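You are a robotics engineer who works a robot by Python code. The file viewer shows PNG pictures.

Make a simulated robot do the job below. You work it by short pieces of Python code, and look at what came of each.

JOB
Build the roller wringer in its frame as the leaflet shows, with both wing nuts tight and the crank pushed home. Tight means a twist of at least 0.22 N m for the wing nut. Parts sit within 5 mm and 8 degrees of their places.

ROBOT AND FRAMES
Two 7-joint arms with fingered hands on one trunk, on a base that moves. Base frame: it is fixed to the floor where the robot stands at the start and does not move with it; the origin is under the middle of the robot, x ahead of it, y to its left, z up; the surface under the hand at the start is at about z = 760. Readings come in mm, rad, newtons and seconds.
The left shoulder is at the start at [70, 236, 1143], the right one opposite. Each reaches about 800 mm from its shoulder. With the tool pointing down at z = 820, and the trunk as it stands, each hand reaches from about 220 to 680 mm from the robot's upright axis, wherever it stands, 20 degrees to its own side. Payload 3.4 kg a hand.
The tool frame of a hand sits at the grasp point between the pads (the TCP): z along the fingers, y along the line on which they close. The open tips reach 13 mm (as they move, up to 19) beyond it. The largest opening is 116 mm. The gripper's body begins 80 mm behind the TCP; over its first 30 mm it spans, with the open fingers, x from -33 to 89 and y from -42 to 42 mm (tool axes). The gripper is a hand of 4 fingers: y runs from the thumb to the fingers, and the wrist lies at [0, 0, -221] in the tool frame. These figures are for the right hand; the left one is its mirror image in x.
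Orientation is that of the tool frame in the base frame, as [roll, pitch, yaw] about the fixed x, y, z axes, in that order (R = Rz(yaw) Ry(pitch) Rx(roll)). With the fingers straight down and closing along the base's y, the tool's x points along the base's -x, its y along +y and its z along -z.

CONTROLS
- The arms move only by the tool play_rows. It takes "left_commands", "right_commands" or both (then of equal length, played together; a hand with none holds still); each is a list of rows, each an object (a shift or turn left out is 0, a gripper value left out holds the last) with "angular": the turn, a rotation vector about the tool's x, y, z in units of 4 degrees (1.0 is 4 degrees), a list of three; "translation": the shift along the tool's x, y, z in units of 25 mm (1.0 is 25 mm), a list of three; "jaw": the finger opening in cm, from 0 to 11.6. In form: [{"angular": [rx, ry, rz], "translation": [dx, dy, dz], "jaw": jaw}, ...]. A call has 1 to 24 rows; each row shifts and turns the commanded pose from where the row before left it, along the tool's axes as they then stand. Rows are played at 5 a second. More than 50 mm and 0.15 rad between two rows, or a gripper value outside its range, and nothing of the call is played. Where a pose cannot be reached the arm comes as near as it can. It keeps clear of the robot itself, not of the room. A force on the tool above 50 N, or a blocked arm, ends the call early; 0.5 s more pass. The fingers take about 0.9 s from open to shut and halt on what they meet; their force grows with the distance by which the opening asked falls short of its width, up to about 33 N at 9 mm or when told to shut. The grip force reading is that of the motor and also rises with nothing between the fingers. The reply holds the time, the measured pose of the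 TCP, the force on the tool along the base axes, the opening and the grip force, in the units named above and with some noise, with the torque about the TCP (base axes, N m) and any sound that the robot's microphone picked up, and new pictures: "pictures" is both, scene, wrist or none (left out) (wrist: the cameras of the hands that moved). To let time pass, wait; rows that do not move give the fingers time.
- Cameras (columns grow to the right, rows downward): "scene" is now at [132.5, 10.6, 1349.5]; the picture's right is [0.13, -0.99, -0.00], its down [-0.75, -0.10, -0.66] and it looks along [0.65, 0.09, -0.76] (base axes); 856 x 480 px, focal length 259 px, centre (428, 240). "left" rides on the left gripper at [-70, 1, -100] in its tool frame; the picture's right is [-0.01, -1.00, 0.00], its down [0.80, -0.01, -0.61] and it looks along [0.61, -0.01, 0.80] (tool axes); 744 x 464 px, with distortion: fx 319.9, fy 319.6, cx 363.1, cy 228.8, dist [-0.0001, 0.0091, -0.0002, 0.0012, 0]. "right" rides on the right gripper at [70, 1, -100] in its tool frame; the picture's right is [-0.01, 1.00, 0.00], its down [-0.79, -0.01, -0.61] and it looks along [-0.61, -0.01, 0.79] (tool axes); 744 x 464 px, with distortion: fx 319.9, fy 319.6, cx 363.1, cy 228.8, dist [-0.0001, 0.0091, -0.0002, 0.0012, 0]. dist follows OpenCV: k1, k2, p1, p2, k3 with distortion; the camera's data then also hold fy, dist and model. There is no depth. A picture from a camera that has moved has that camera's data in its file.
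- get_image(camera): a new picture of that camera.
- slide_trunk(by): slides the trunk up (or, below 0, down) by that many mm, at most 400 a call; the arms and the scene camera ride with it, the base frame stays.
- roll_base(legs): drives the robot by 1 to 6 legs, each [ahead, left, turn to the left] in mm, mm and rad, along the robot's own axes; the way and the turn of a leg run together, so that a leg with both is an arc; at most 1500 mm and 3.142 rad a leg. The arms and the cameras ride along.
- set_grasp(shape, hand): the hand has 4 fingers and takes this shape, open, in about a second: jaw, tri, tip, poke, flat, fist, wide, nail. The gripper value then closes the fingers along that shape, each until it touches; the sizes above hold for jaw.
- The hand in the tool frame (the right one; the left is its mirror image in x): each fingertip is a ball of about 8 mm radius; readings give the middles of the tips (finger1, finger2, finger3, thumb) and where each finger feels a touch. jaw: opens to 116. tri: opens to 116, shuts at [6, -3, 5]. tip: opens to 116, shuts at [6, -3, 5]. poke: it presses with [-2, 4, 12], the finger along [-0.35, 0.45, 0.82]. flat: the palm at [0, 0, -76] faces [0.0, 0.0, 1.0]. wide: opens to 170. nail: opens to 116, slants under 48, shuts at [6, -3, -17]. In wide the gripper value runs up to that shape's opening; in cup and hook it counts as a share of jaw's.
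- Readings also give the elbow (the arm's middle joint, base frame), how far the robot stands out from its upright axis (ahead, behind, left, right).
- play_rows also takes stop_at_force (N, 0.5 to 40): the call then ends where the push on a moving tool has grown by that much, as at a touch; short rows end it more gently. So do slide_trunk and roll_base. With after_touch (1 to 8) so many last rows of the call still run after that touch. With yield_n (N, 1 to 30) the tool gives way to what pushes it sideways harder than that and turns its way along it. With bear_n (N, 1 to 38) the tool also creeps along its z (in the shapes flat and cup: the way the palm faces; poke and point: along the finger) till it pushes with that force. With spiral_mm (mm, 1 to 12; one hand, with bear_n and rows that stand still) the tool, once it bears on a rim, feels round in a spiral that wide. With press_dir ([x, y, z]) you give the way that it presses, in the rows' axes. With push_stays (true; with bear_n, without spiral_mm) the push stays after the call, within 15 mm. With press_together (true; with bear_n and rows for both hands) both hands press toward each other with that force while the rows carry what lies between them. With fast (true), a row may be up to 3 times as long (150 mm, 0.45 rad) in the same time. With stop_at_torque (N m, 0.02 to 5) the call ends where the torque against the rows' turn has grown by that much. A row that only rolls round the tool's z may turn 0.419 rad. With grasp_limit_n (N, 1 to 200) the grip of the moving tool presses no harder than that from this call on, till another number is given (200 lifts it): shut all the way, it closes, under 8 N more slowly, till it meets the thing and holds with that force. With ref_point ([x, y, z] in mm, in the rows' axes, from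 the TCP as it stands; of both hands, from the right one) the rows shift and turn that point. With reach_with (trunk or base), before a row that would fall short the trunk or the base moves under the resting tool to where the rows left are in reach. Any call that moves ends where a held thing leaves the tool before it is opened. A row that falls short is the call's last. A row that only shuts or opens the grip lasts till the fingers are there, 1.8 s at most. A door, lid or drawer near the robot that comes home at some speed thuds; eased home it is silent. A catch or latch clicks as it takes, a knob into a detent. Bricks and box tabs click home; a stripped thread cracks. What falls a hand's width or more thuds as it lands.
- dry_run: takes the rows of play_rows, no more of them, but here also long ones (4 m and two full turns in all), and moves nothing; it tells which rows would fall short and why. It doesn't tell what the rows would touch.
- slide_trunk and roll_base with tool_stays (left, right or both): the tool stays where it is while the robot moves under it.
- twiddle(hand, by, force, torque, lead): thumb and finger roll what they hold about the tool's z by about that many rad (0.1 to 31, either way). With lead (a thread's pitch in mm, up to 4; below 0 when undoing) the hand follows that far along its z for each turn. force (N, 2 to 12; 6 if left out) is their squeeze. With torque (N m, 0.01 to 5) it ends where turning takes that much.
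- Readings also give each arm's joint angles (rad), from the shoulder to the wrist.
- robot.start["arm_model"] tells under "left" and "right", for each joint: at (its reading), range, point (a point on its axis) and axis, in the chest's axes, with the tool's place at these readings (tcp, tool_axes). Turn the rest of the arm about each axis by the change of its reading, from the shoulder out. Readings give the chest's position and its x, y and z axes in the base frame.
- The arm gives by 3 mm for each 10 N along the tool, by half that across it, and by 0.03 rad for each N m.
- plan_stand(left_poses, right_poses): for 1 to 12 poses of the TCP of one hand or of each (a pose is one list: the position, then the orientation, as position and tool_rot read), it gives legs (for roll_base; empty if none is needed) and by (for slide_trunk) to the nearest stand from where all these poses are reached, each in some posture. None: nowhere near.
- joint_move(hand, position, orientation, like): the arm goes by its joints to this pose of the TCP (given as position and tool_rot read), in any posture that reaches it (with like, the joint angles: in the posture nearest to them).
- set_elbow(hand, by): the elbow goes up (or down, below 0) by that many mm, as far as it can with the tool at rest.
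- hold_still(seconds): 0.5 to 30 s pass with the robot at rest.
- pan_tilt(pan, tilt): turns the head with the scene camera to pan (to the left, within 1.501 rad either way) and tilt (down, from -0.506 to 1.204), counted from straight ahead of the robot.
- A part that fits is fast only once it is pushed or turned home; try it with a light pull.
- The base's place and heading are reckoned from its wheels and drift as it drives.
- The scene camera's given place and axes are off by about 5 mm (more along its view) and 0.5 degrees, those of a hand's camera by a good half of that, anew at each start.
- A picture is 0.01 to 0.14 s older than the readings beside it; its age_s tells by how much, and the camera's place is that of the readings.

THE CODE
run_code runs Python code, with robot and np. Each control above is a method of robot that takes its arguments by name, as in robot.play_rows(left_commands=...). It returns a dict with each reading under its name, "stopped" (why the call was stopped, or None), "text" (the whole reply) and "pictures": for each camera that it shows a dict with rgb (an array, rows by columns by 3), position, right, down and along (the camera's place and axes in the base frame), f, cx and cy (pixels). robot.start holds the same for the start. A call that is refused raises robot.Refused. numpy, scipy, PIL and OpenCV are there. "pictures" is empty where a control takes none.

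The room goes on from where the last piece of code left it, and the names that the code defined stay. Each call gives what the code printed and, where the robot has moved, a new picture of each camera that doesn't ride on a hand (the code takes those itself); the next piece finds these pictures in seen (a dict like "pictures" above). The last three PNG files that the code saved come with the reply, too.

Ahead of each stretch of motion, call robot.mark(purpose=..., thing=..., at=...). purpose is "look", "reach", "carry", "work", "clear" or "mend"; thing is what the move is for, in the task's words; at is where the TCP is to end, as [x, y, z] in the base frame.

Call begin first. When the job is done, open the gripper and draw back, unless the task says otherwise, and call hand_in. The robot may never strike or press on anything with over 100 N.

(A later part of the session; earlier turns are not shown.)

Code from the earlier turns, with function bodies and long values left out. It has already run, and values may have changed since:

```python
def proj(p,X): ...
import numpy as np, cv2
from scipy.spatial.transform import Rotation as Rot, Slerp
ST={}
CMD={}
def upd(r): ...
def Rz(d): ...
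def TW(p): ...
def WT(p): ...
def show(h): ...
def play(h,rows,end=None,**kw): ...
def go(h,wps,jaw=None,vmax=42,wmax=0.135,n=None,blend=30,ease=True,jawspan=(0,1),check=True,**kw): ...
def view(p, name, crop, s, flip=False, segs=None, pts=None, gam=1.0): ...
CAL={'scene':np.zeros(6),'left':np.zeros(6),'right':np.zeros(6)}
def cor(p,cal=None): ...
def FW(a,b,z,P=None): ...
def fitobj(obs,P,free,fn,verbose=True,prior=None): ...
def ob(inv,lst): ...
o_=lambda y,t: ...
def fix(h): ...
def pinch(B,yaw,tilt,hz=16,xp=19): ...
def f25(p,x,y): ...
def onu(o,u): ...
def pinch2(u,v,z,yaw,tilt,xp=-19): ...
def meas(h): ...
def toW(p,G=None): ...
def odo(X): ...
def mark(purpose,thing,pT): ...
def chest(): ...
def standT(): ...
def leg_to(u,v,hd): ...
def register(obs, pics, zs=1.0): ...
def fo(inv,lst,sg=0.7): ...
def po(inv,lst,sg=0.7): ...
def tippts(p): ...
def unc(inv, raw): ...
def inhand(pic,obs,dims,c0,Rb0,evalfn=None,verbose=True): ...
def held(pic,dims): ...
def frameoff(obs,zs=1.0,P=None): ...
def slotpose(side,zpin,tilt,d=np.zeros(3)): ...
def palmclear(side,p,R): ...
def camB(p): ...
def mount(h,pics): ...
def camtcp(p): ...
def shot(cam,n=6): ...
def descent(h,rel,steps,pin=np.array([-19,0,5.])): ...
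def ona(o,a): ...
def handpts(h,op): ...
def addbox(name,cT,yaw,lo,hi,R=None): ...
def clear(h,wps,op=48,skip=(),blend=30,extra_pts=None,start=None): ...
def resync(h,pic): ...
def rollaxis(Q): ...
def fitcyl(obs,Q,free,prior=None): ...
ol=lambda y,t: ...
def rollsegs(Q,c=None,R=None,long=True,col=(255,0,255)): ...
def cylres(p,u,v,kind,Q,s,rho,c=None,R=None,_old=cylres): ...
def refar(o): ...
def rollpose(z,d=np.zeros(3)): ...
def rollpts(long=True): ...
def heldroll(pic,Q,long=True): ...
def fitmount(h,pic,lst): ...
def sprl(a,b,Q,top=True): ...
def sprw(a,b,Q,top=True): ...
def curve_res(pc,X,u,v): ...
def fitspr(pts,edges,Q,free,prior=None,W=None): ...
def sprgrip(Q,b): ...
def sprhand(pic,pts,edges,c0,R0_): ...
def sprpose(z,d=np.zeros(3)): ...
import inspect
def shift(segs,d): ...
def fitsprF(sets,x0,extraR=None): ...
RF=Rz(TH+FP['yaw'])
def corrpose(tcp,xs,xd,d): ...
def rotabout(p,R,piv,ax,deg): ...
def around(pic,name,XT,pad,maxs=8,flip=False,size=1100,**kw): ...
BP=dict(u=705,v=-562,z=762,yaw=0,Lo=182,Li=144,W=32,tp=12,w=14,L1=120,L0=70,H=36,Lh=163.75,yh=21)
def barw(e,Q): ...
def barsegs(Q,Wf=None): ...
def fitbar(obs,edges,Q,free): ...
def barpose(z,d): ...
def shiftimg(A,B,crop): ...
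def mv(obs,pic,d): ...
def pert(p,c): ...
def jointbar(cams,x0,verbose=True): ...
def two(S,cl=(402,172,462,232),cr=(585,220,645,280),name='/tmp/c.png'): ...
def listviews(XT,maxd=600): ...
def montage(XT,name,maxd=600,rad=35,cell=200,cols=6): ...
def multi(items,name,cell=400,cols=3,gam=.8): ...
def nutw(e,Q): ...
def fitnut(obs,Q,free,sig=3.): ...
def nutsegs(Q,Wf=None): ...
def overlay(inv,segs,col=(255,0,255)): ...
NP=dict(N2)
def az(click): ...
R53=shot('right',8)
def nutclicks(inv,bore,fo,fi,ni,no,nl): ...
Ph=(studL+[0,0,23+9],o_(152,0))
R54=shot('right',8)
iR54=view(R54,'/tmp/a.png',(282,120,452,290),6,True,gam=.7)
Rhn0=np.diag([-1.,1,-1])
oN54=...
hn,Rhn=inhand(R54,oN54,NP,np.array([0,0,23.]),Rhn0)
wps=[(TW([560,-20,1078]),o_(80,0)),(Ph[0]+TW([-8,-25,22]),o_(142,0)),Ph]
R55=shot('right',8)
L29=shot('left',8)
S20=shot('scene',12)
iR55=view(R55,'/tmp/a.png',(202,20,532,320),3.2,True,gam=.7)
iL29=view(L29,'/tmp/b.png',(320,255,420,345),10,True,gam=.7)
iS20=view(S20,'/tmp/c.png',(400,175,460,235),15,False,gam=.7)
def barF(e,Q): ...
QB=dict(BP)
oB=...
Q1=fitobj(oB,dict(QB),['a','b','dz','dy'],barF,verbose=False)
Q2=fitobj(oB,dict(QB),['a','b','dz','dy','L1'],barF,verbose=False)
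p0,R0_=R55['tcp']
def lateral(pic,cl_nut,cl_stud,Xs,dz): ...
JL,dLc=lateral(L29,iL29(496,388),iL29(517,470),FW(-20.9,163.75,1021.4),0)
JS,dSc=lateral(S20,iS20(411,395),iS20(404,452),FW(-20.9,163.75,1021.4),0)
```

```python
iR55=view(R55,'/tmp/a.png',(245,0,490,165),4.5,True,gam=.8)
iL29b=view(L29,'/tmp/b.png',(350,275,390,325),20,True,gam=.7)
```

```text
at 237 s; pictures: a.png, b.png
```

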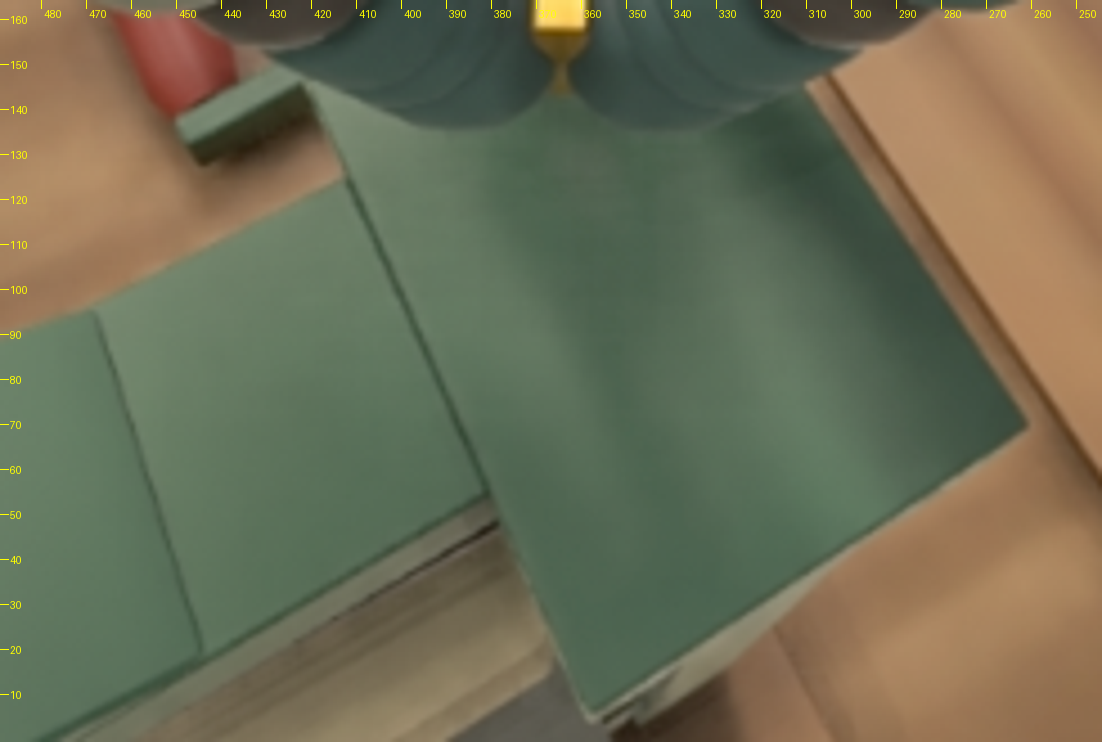

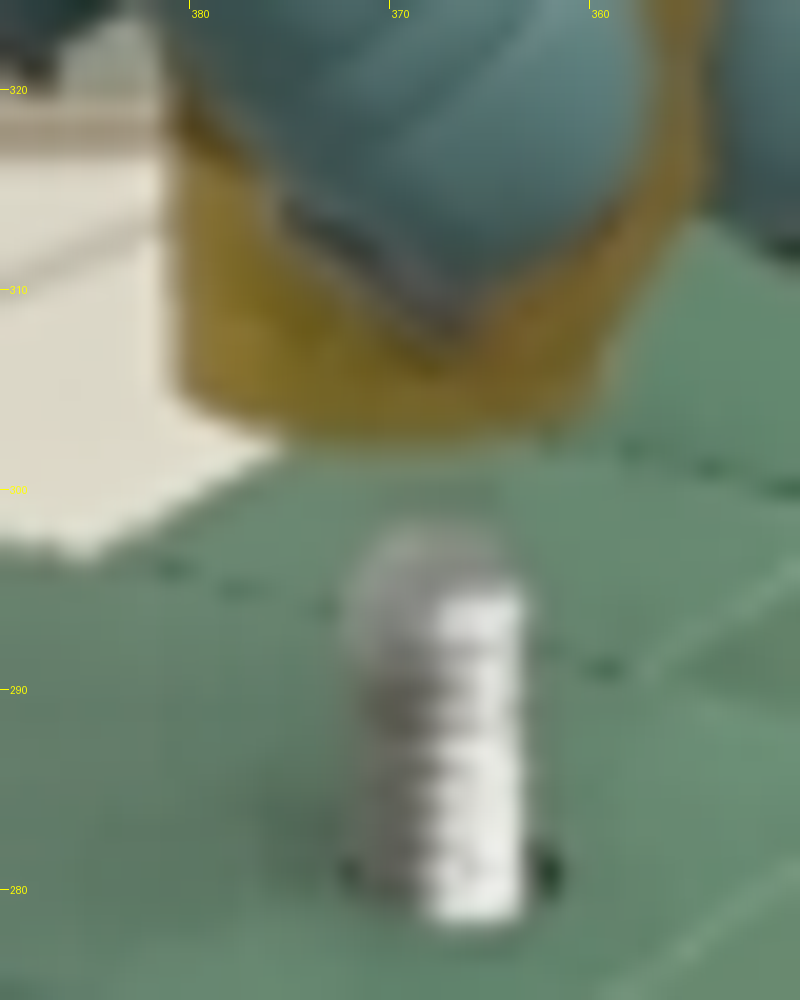

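```python
oB=ob(iR55,[(1029,425,'(-Lo,W,tp)'),(593,711,'(-Li,W,tp)'),(487,490,'(-Li,w,tp)'),(346,177,'(-Li,-w,tp)'),(95,311,'(-L1,-w,tp)'),(202,652,'(-L1,w,tp)')])
for fr_ in (['a','b','dz','dy'],['a','b','dz','dy','L1','w'],['a','b','dz','dy','L1','w','Lo']):
    Q=fitobj(oB,dict(QB),fr_,barF,verbose=False);print({k:round(Q[k],2) for k in fr_},[np.round(proj(cor(p),barF(e,Q))[0]-[u,v],1) for p,u,v,e in oB])
    print('nut base - hole top',RF.T@(p0+R0_@hn-barF('(-Lh,-yh,tp+15)',Q)))
print('readings',RF.T@(TW(WT(meas('right')[0]))-FW(-20.9,163.75,1021.4)), RF.T@R0_@Rhn)
```

```text
{'a': 2.27, 'b': -0.07, 'dz': 4.32, 'dy': 0.32} [array([1.2, 0.2]), array([ 0.7, -0.4]), array([-0.8, -0.5]), array([0. , 1.4]), array([0.2, 2.6]), array([-2. , -1.9])]
nut base - hole top [2.11 2.62 7.92]
{'a': 2.66, 'b': -0.07, 'dz': 5.05, 'dy': 0.38, 'L1': 114.07, 'w': 15.17} [array([0.4, 0.2]), array([ 0.3, -0.9]), array([-0.1,  1.4]), array([-0.7, -0.1]), array([0.5, 0.4]), array([-0.5, -0.5])]
nut base - hole top [1.9  2.64 7.19]
{'a': 2.18, 'b': -0.05, 'dz': 4.25, 'dy': 0.24, 'L1': 113.93, 'w': 15.25, 'Lo': 184.13} [array([0.2, 0.3]), array([ 0.7, -0.7]), array([-0.1,  1.1]), array([-0.8, -0.2]), array([0.4, 0.4]), array([-0.5, -0.6])]
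nut base - hole top [1.98 2.57 7.99]
readings [ 1.29  1.4  31.84] [[-0.86 -0.51 -0.02]
 [ 0.51 -0.86 -0.  ]
 [-0.02 -0.01  1.  ]]
at 237 s; pictures: none, as the robot has not moved
```

```python
resync('right',R55)
P1=(p0+RF@np.array([-1.6,-2.0,-3.5]),R0_);P2=(P1[0]+[0,0,-9],R0_)
r=go('right',[P1,P2],n=7,blend=1,stop_at_force=3)
R56=shot('right',8);L30=shot('left',8)
iR56=view(R56,'/tmp/a.png',(245,0,490,280),3.5,True,gam=.8)
iL30=view(L30,'/tmp/b.png',(350,275,390,325),20,True,gam=.7)
print(WT(R56['tcp'][0]),WT(P2[0]),WT(p0))
```

```text
> right_touch: [[19.1, 3.1, 3.7], [-18.1, 0.9, 4.5], [-18.9, -2.2, 4.1], [19.1, -1.2, 4.2]]
  > right joints allow a turn about the tool's z of: [5.934, 0.0]
right T [ 635.82  110.95 1040.44] z [0.0, -0.002, -1.0] y [-0.469, -0.883, 0.002] F [ 0.24  0.27 -0.2 ] M [0.04, -0.01, -0.01] open 0.0 gf 12.0 q [1.766, -0.061, -1.44, 1.007, 1.672, -1.772, -2.869] t 239.2
[ 636.68  112.66 1044.38] [ 637.36  113.46 1043.07] [ 638.98  115.44 1055.57]
at 239 s; pictures: scene, a.png, b.png
```

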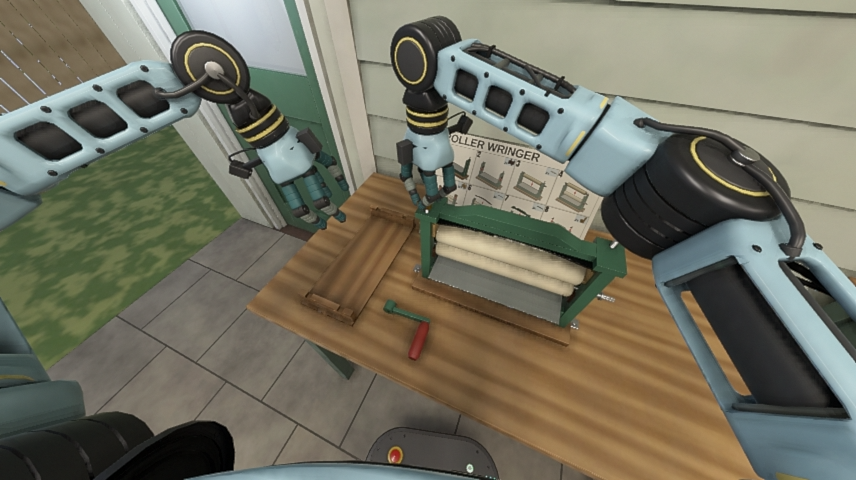

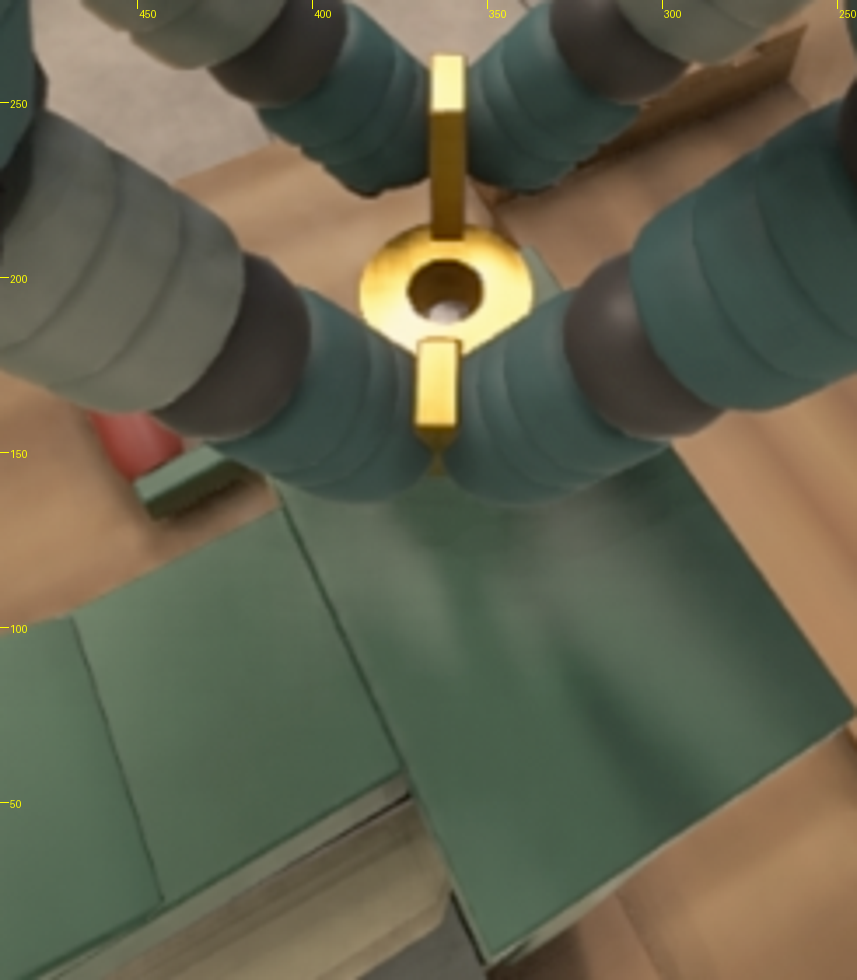

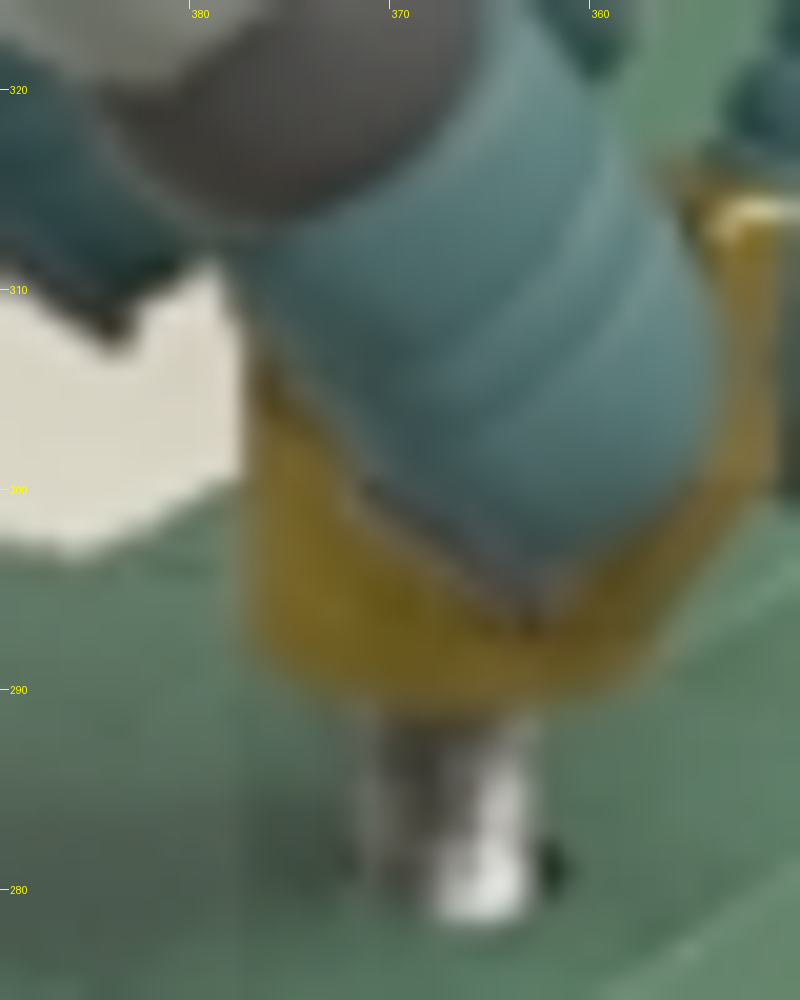

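```python
resync('right',R56);p0,R0_=R56['tcp']
r=go('right',[(p0+[0,0,-5],R0_)],n=5,stop_at_force=3)
R57=shot('right',8);L31=shot('left',8)
iR57=view(R57,'/tmp/a.png',(312,130,412,280),6,True,gam=.8)
iL31=view(L31,'/tmp/b.png',(350,275,390,325),20,True,gam=.7)
print(WT(R57['tcp'][0]),WT(p0))
```

```text
> right_touch: [[19.2, 3.4, 3.8], [-17.6, 1.3, 3.4], [-18.8, -3.2, 4.5], [19.4, -0.2, 3.7]]
  > right joints allow a turn about the tool's z of: [5.934, 0.0]
right T [ 635.39  110.81 1038.64] z [-0.0, -0.003, -1.0] y [-0.469, -0.883, 0.003] F [ 0.72  0.7  -0.3 ] M [0.04, -0.02, -0.01] open 0.0 gf 12.3 q [1.758, -0.059, -1.443, 1.016, 1.667, -1.765, -2.866] t 240.5
[ 637.33  111.41 1039.13] [ 636.68  112.66 1044.38]
at 240 s; pictures: scene, a.png, b.png
```

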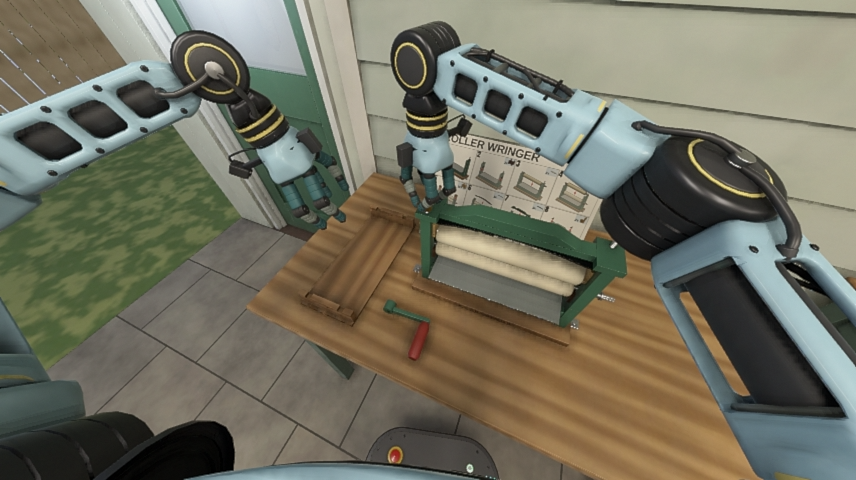

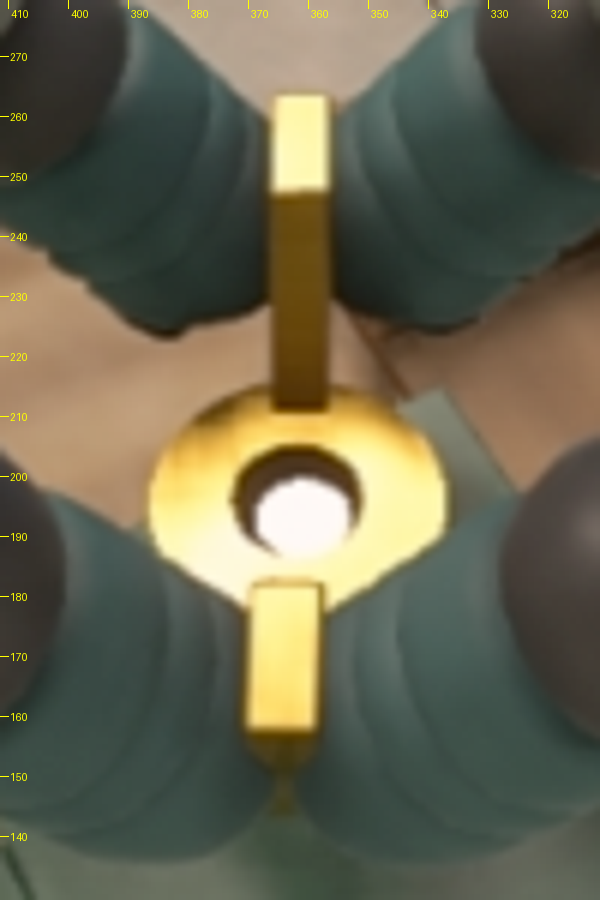

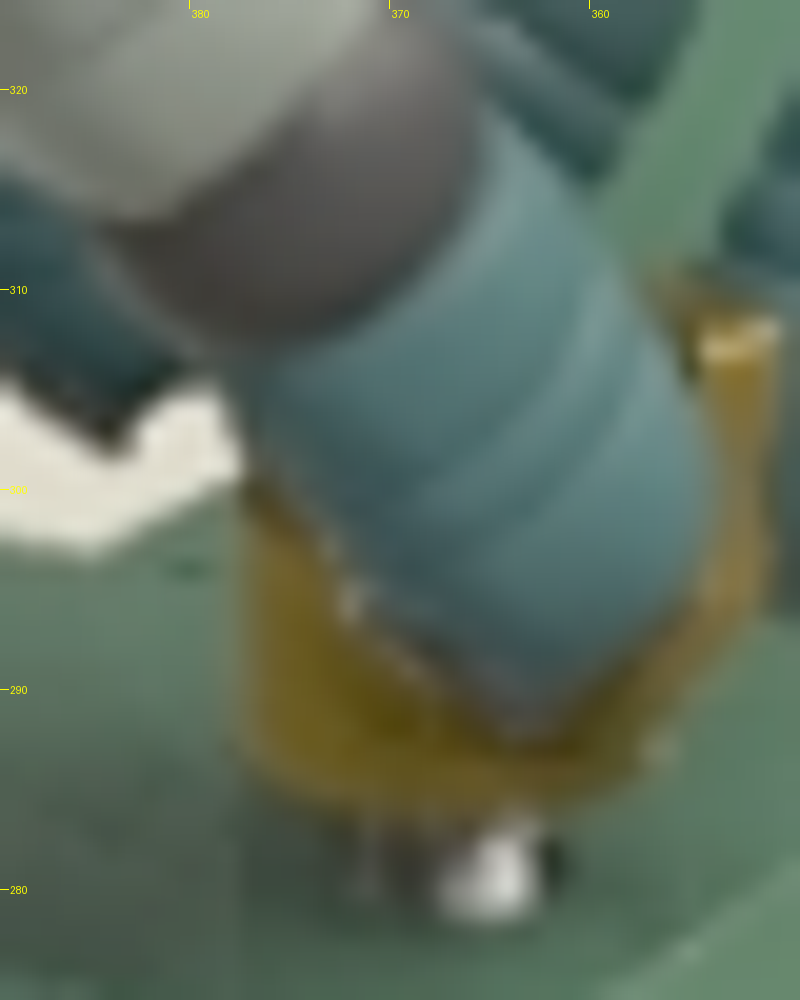

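```python
resync('right',R57);p0,R0_=R57['tcp']
r=go('right',[(p0+[0,0,-6],R0_)],n=6,stop_at_force=3)
R58=shot('right',8);L32=shot('left',8)
iR58=view(R58,'/tmp/a.png',(312,130,412,280),6,True,gam=.8)
iL32=view(L32,'/tmp/b.png',(350,270,390,320),20,True,gam=.7)
print(WT(R58['tcp'][0]),WT(p0));print(r['text'][-900:])
```

```text
> right_touch: [[18.2, 2.4, 3.7], [-18.0, 1.3, 3.3], [-20.2, -3.5, 3.2], [17.4, -1.6, 5.0]]
  > right joints allow a turn about the tool's z of: [5.934, 0.0]
  > stopped in row 2 (right hand): the force on the tool changed by as much as was asked; the commanded pose now lies on the row's line, as far along as the tool got
right T [ 636.55  111.74 1036.14] z [0.0, -0.002, -1.0] y [-0.469, -0.883, 0.002] F [1.22 1.33 0.4 ] M [0.05, -0.01, 0.0] open 0.0 gf 11.8 q [1.756, -0.059, -1.443, 1.014, 1.665, -1.763, -2.868] t 241.5
[ 637.74  111.95 1037.49] [ 637.33  111.41 1039.13]
right_moment: [0.05, 0.0, 0.0]
right_opening: 0.0
right_grasp_force: 11.8
right_shape: tip
right_fingertips: [[19.1, 8.0, 4.0], [-18.7, 6.1, 3.4], [-20.0, -7.8, 3.5], [18.2, -7.1, 5.5]]
right_touch: [[18.2, 2.4, 3.7], [-18.0, 1.3, 3.3], [-20.2, -3.5, 3.2], [17.4, -1.6, 5.0]]
right_joint angles: [1.756, -0.059, -1.443, 1.014, 1.665, -1.763, -2.868]
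right_elbow: [567.1, -89.7, 1196.0]
right joints allow a turn about the tool's z of: [5.934, 0.0]
trunk travel left (down, up): [-649.0, 291.0]
robot x, y, heading: [179.5, -50.5, 0.418]
stands out: [578.0, 263.0, 545.0, 290.0]
chest position: [181.9, -46.6, 1143.1]
chest axes: [[0.9135, 0.4068, -0.0034], [-0.4068, 0.9135, -0.0017], [0.0024, 0.0029, 1.0]]
head pan, tilt: [0.134, 0.853]
stopped in row 2 (right hand): the force on the tool changed by as much as was asked; the commanded pose now lies on the row's line, as far along as the tool got
at 241 s; pictures: scene, a.png, b.png
```

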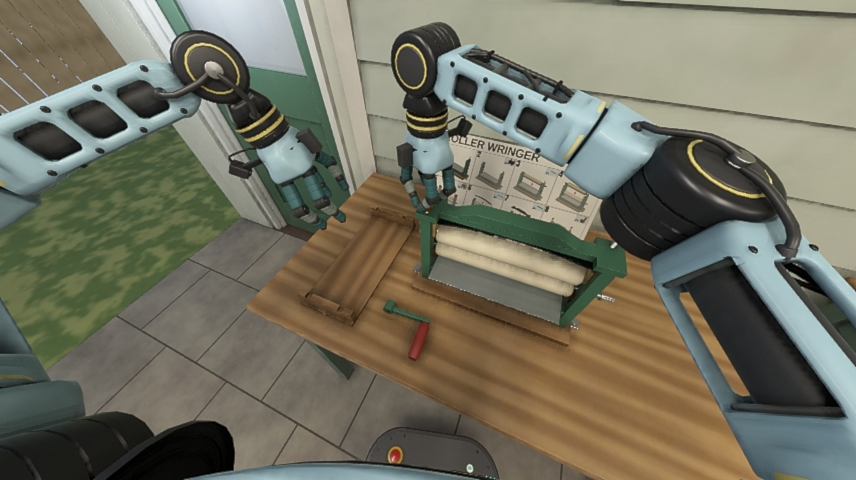

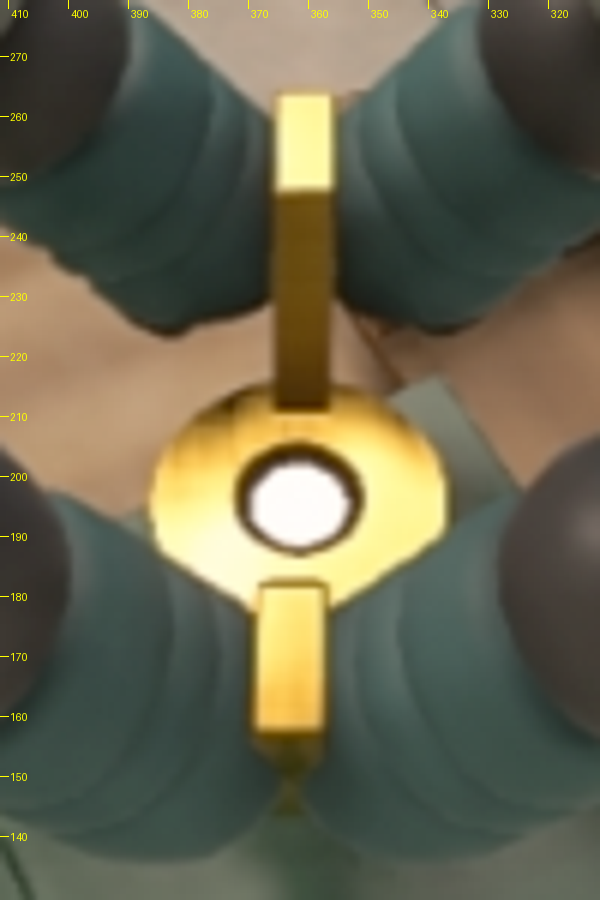

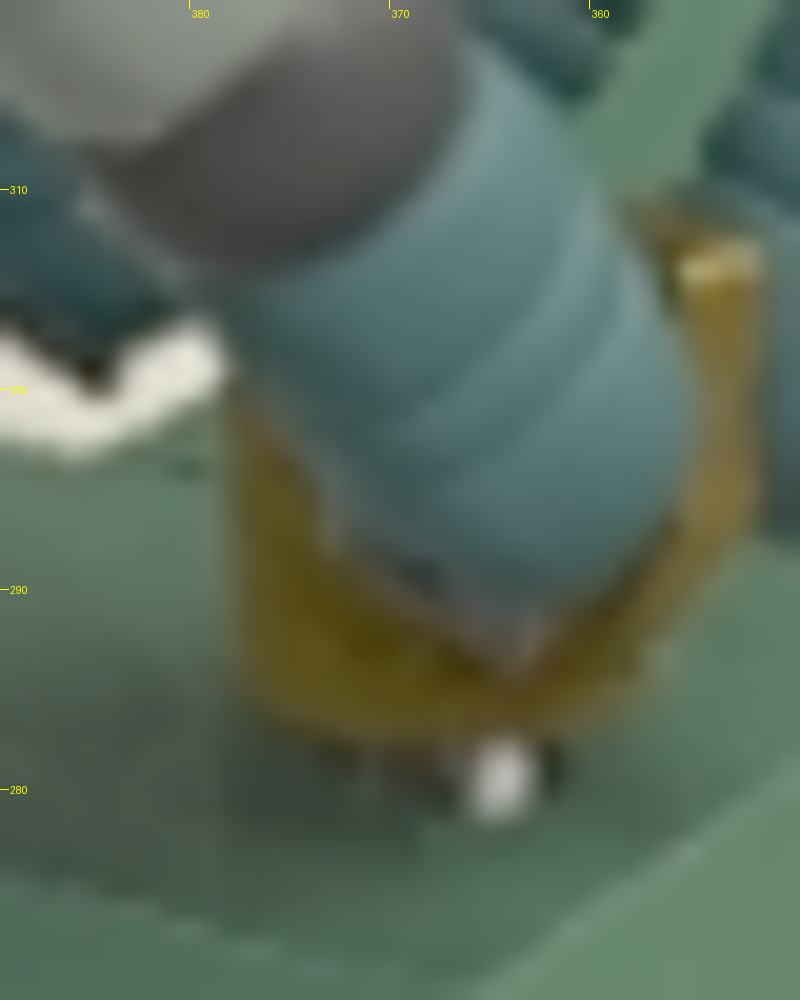

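```python
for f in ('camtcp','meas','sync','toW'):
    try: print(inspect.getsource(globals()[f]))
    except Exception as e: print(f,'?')
print(CAL)
pt,Rt=R58['tcp'];pm,Rm=meas('right')
print('cam tcp - reading (tool axes)',Rt.T@(pt-pm))
def ballsegs(C,rad,pic):
    pc=cor(pic);n_=C-pc['position'];n_/=np.linalg.norm(n_);a_=np.cross(n_,pc['right']);a_/=np.linalg.norm(a_);b_=np.cross(n_,a_)
    P_=[C+rad*(np.cos(t)*a_+np.sin(t)*b_) for t in np.linspace(0,2*np.pi,25)];return list(zip(P_[:-1],P_[1:]))
pt,Rt=R53['tcp']
sg=[]
for t in [[19,15.6,5],[-19,15.6,5],[-19,-16.4,5],[19,-16.4,5]]: sg+=ballsegs(pt+Rt@np.array(t,float),7.7,R53)
view(cor(R53),'/tmp/a.png',(282,120,452,290),6,True,gam=.7,segs=sg)
```

```text
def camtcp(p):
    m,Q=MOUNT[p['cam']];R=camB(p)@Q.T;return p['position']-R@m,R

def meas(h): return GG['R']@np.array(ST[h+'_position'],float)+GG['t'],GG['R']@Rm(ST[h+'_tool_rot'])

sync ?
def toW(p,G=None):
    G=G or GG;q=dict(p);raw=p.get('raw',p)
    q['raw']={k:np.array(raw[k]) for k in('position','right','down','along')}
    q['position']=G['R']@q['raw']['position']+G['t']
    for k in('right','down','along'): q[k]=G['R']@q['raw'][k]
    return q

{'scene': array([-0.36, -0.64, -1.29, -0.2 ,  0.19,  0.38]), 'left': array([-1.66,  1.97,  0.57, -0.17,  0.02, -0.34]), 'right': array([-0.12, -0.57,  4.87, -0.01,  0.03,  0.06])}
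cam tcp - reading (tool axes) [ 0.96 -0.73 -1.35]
at 241 s; pictures: a.png
```

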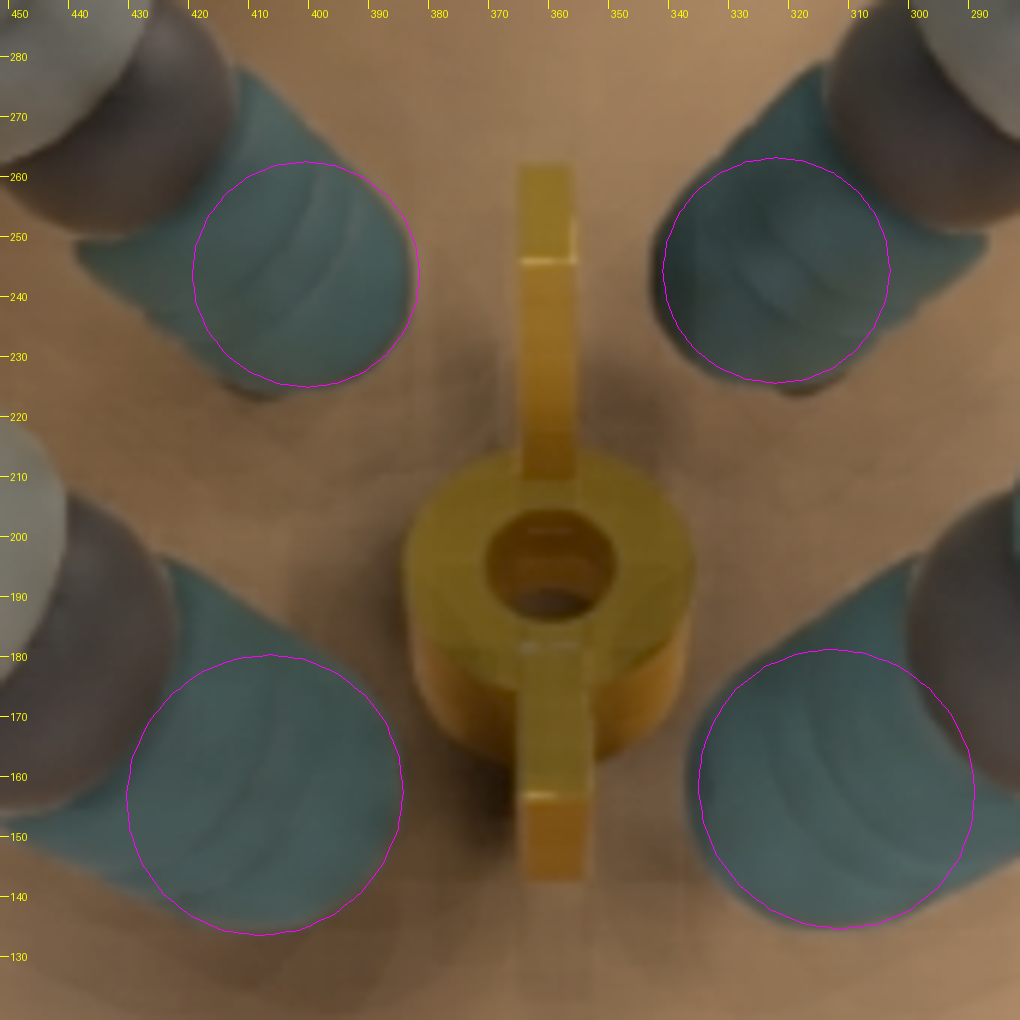

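```python
def rollrows(deg,step=5.9):
    tot=abs(deg)/4;n=max(1,int(np.ceil((tot+2*step*.62)/step)))
    w_=np.ones(n)
    if n>=5: w_[[0,-1]]=.5;w_[[1,-2]]=.88
    w_*=tot/w_.sum()
    while w_.max()>5.95: n+=1;w_=np.ones(n);w_[[0,-1]]=.5;w_[[1,-2]]=.88;w_*=tot/w_.sum()
    return [{'angular':[0,0,float(np.sign(deg)*a)]} for a in w_]
def rawplay(rows,**kw):
    r=robot.play_rows(right_commands=rows,**kw);upd(r);show('right');
    return r
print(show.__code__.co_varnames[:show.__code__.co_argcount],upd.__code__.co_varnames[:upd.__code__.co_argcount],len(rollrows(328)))
mark('work','wing nut',WT(meas('right')[0]))
r=robot.play_rows(right_commands=rollrows(328),bear_n=3,stop_at_torque=0.15)
upd(r)
print(r['stopped']);print(r['text'])
R59=shot('right',8);L33=shot('left',8)
iR59=view(R59,'/tmp/a.png',(312,130,412,280),6,True,gam=.8)
iL33=view(L33,'/tmp/b.png',(340,265,400,325),15,True,gam=.7)
print(WT(R59['tcp'][0]),WT(R58['tcp'][0]))
```

```text
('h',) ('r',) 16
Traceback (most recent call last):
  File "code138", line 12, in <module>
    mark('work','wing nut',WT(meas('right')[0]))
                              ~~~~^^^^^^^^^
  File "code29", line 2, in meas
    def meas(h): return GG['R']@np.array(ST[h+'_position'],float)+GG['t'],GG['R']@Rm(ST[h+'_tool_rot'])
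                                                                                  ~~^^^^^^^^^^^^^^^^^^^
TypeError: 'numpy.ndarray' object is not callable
at 241 s; pictures: none, as the robot has not moved
```

```python
def Rm(rpy): return Rot.from_euler('xyz',rpy).as_matrix()
mark('work','wing nut',WT(meas('right')[0]))
r=robot.play_rows(right_commands=rollrows(328),bear_n=3,stop_at_torque=0.15)
upd(r)
print(r['stopped']);print(r['text'])
R59=shot('right',8);L33=shot('left',8)
iR59=view(R59,'/tmp/a.png',(312,130,412,280),6,True,gam=.8)
iL33=view(L33,'/tmp/b.png',(340,265,400,325),15,True,gam=.7)
print(WT(R59['tcp'][0]),WT(R58['tcp'][0]))
```

```text
None
time: 245.2
left_position: [503.7, 339.2, 1049.9]
left_tool_rot: [-3.139, -0.355, -0.896]
left_force: [-0.6, 0.0, 0.1]
left_moment: [-0.02, -0.01, -0.03]
left_opening: 63.8
left_grasp_force: 0.0
left_shape: jaw
left_fingertips: [[-18.4, 40.2, 4.8], [18.5, 39.8, 5.2], [19.1, -39.3, 5.1], [-19.0, -39.4, 5.3]]
left_joint angles: [1.977, 1.166, -1.681, 1.899, -1.15, 1.466, 1.012]
left_elbow: [165.9, 465.9, 1191.5]
right_position: [612.4, 210.6, 1032.1]
right_tool_rot: [3.135, 0.001, 0.225]
right_force: [4.0, 4.9, 2.0]
right_moment: [0.02, 0.03, 0.02]
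right_opening: 0.0
right_grasp_force: 12.1
right_shape: tip
right_fingertips: [[19.1, 8.0, 4.0], [-18.8, 7.3, 3.5], [-20.0, -7.8, 3.5], [19.4, -6.8, 4.9]]
right_touch: [[18.9, 2.0, 3.9], [-17.7, 0.9, 4.0], [-19.0, -3.0, 3.6], [17.2, -2.1, 4.1]]
right_joint angles: [1.628, -0.091, -1.236, 1.012, 1.44, -1.881, 2.855]
right_elbow: [564.2, -79.0, 1167.6]
right joints allow a turn about the tool's z of: [0.175, -5.76]
trunk travel left (down, up): [-649.0, 291.0]
robot x, y, heading: [179.5, -50.6, 0.418]
stands out: [598.0, 263.0, 545.0, 291.0]
chest position: [182.0, -45.9, 1143.0]
chest axes: [[0.9135, 0.4068, -0.0038], [-0.4068, 0.9135, -0.0024], [0.0025, 0.0037, 1.0]]
head pan, tilt: [0.134, 0.853]
[ 638.49  112.99 1035.86] [ 637.74  111.95 1037.49]
at 245 s; pictures: scene, a.png, b.png
```

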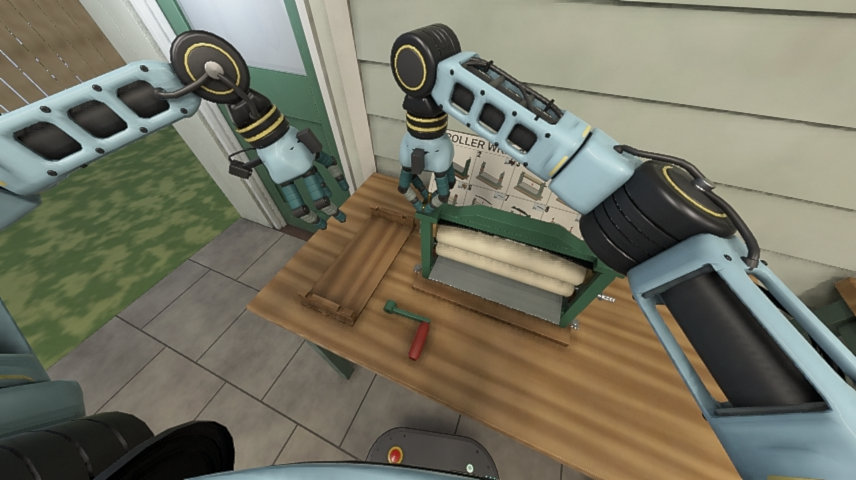

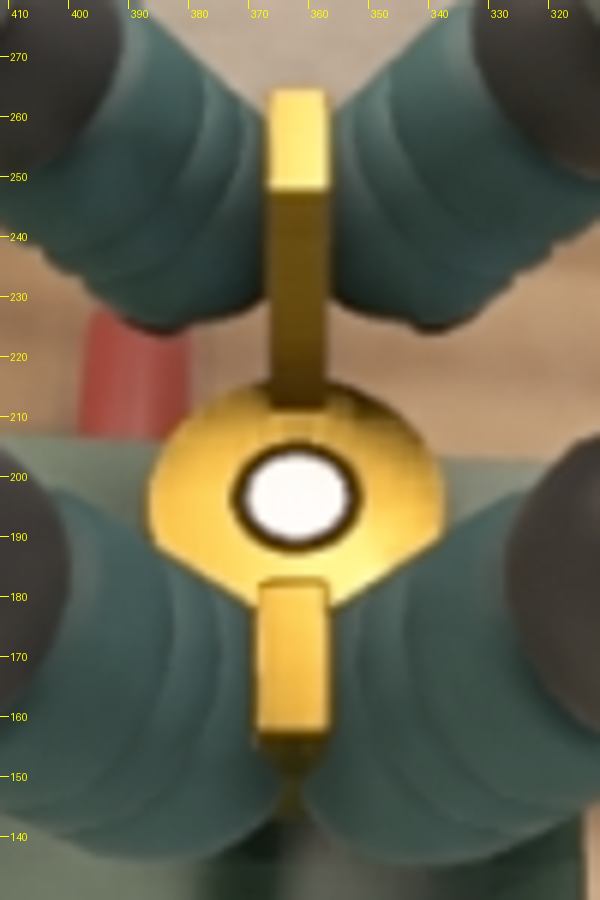

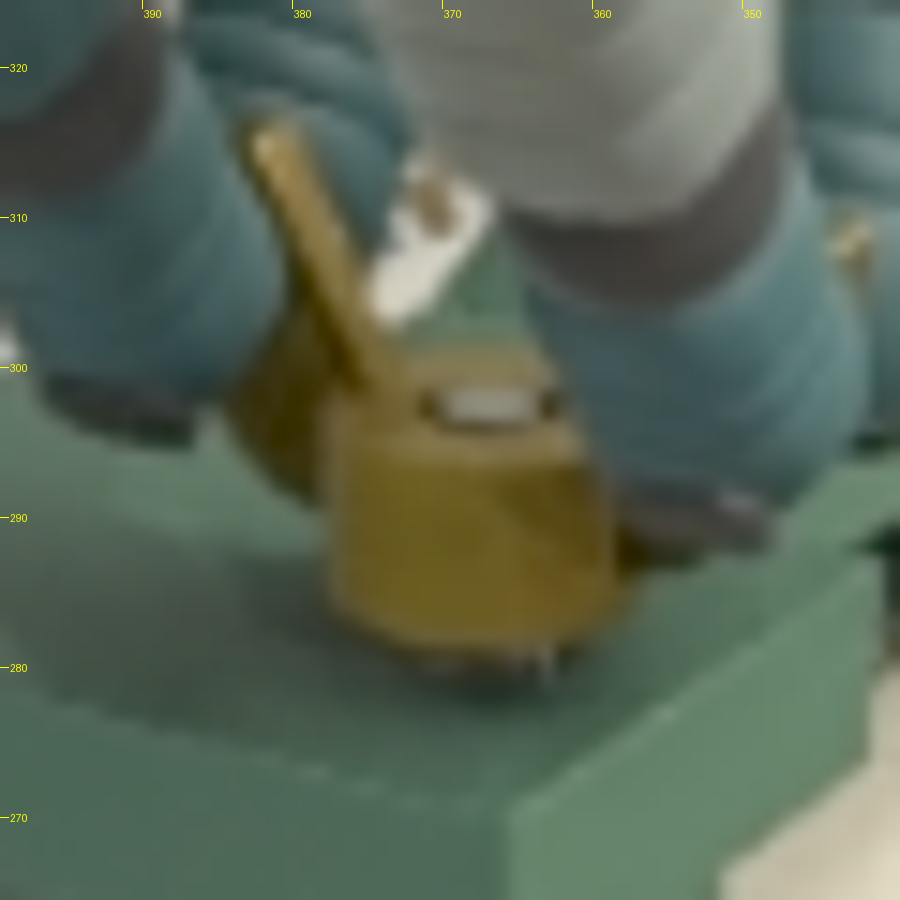

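```python
def regrip(back=328,shiftB=(0,0,0.6),limit=12,close=True):
    Rt=Rm(ST['right_tool_rot']);t=Rt.T@np.array(shiftB,float)/25
    rows=[{'jaw':4.2},{'angular':[0,0,-2.0],'translation':[float(x) for x in t]}]
    rest=rollrows(-(back-8));rest[0]['angular'][2],a0=rest[1]['angular'][2],rest[0]['angular'][2]
    tot=sum(q['angular'][2] for q in rest)
    for q in rest: q['angular'][2]*=-(back-8)/4/tot
    rows+=rest
    if close: rows+=[{'jaw':0}]
    r=robot.play_rows(right_commands=rows,grasp_limit_n=limit);upd(r);brief(r);return r
def brief(r): print(r['stopped'],'t',r['time'],'T',np.round(WT(meas('right')[0]),1),'F',r['right_force'],'M',r['right_moment'],'open',r['right_opening'],'gf',r['right_grasp_force'],'q7',r['right_joint angles'][6],r.get('right_touch'),[l for l in r['text'].split('\n') if 'sound' in l or 'heard' in l or 'stopped' in l])
r=regrip(shiftB=(0.4,0.5,0.6))
R60=shot('right',8);L34=shot('left',8)
iR60=view(R60,'/tmp/a.png',(312,130,412,280),6,True,gam=.8)
iL34=view(L34,'/tmp/b.png',(340,265,400,325),15,True,gam=.7)
```

```text
None t 252.7 T [ 636.   110.8 1034.7] F [0.5, 0.4, -0.2] M [-0.02, -0.03, 0.01] open 19.4 gf 1.2 q7 -2.873 [None, [-21.1, 10.8, 5.2], None, None] []
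at 253 s; pictures: scene, a.png, b.png
```

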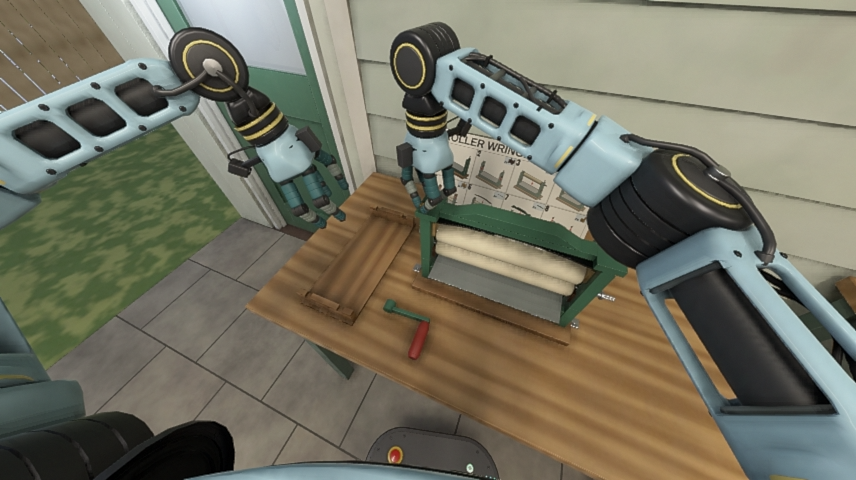

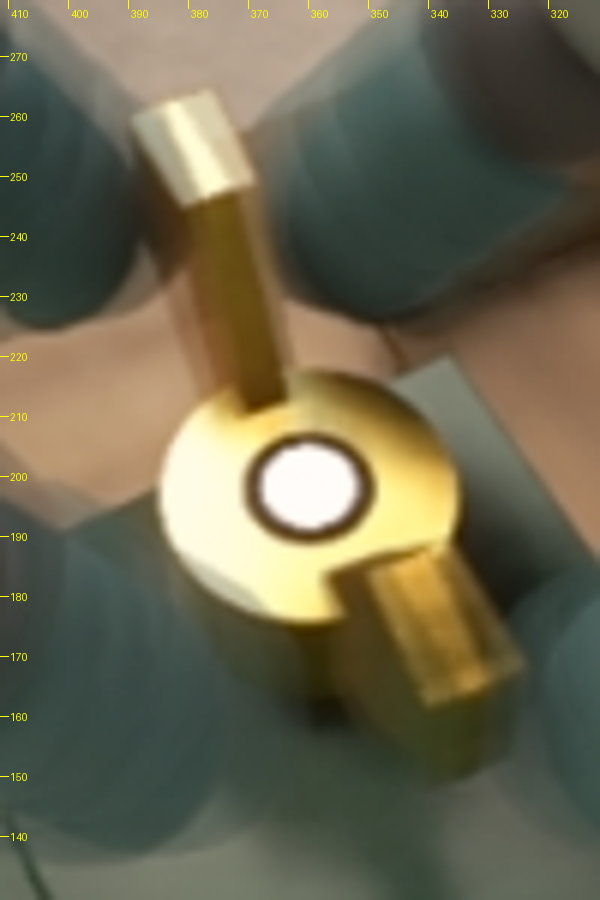

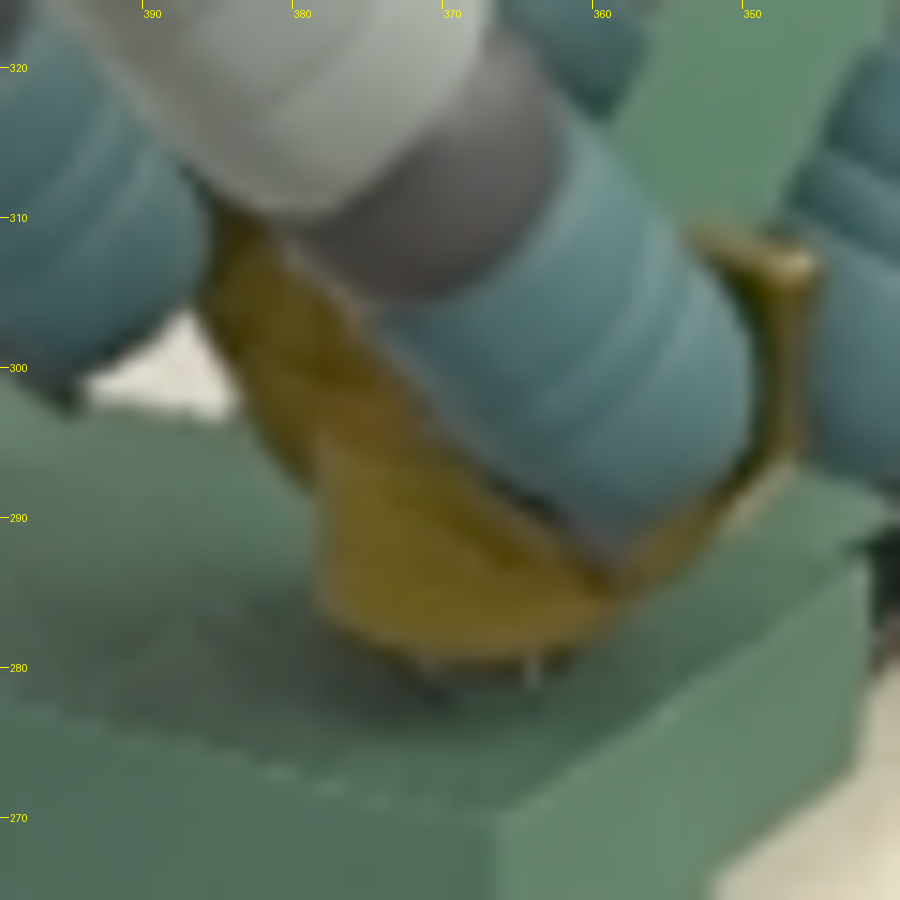

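```python
r=robot.get_image(camera='right');print(r['text'][:1500] if 'text' in r else r.keys())
R60=shot('right',6);L34=shot('left',6)
iR60=view(R60,'/tmp/a.png',(292,120,432,290),6,True,gam=.8)
iL34=view(L34,'/tmp/b.png',(340,265,400,325),15,True,gam=.7)
```

```text
taken
at 253 s; pictures: a.png, b.png
```

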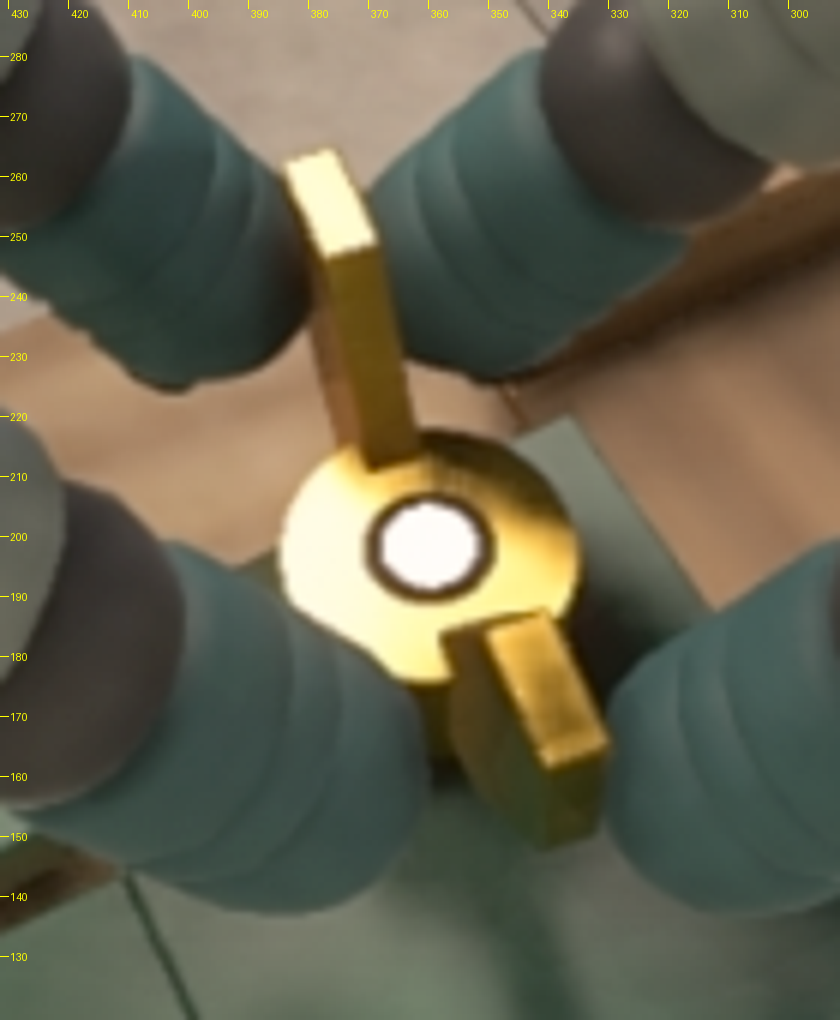

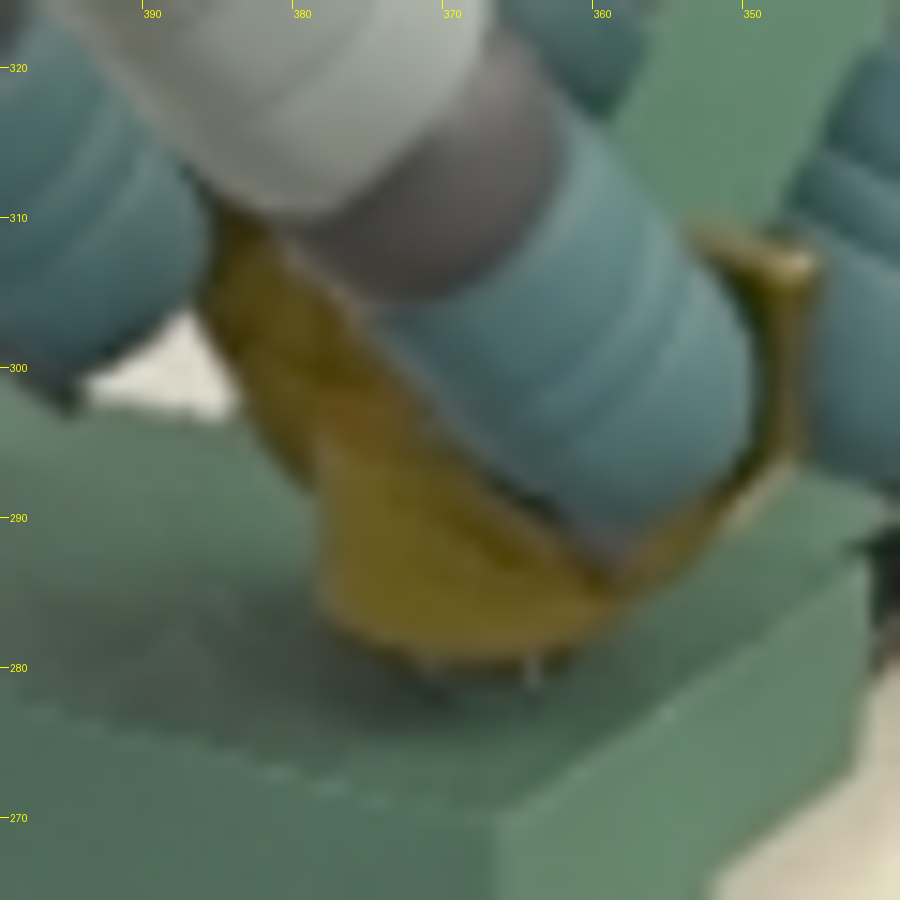

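```python
r=robot.play_rows(right_commands=rollrows(328),stop_at_torque=0.15);upd(r);brief(r)
R61=shot('right',6);L35=shot('left',6)
iR61=view(R61,'/tmp/a.png',(292,120,432,290),6,True,gam=.8)
iL35=view(L35,'/tmp/b.png',(340,265,400,325),15,True,gam=.7);print(r['right_fingertips'])
```

```text
None t 256.9 T [ 637.7  111.2 1033.4] F [1.3, -0.6, -0.8] M [0.04, -0.1, 0.01] open 12.5 gf 11.7 q7 2.859 [[16.9, -4.4, 1.2], [-20.0, 6.6, 4.2], [-16.9, 1.6, 3.4], [20.2, -9.2, 2.7]] []
[[19.5, 2.1, 0.9], [-18.4, 11.5, 4.1], [-18.8, -2.7, 2.5], [18.7, -13.6, 2.5]]
at 257 s; pictures: scene, a.png, b.png
```

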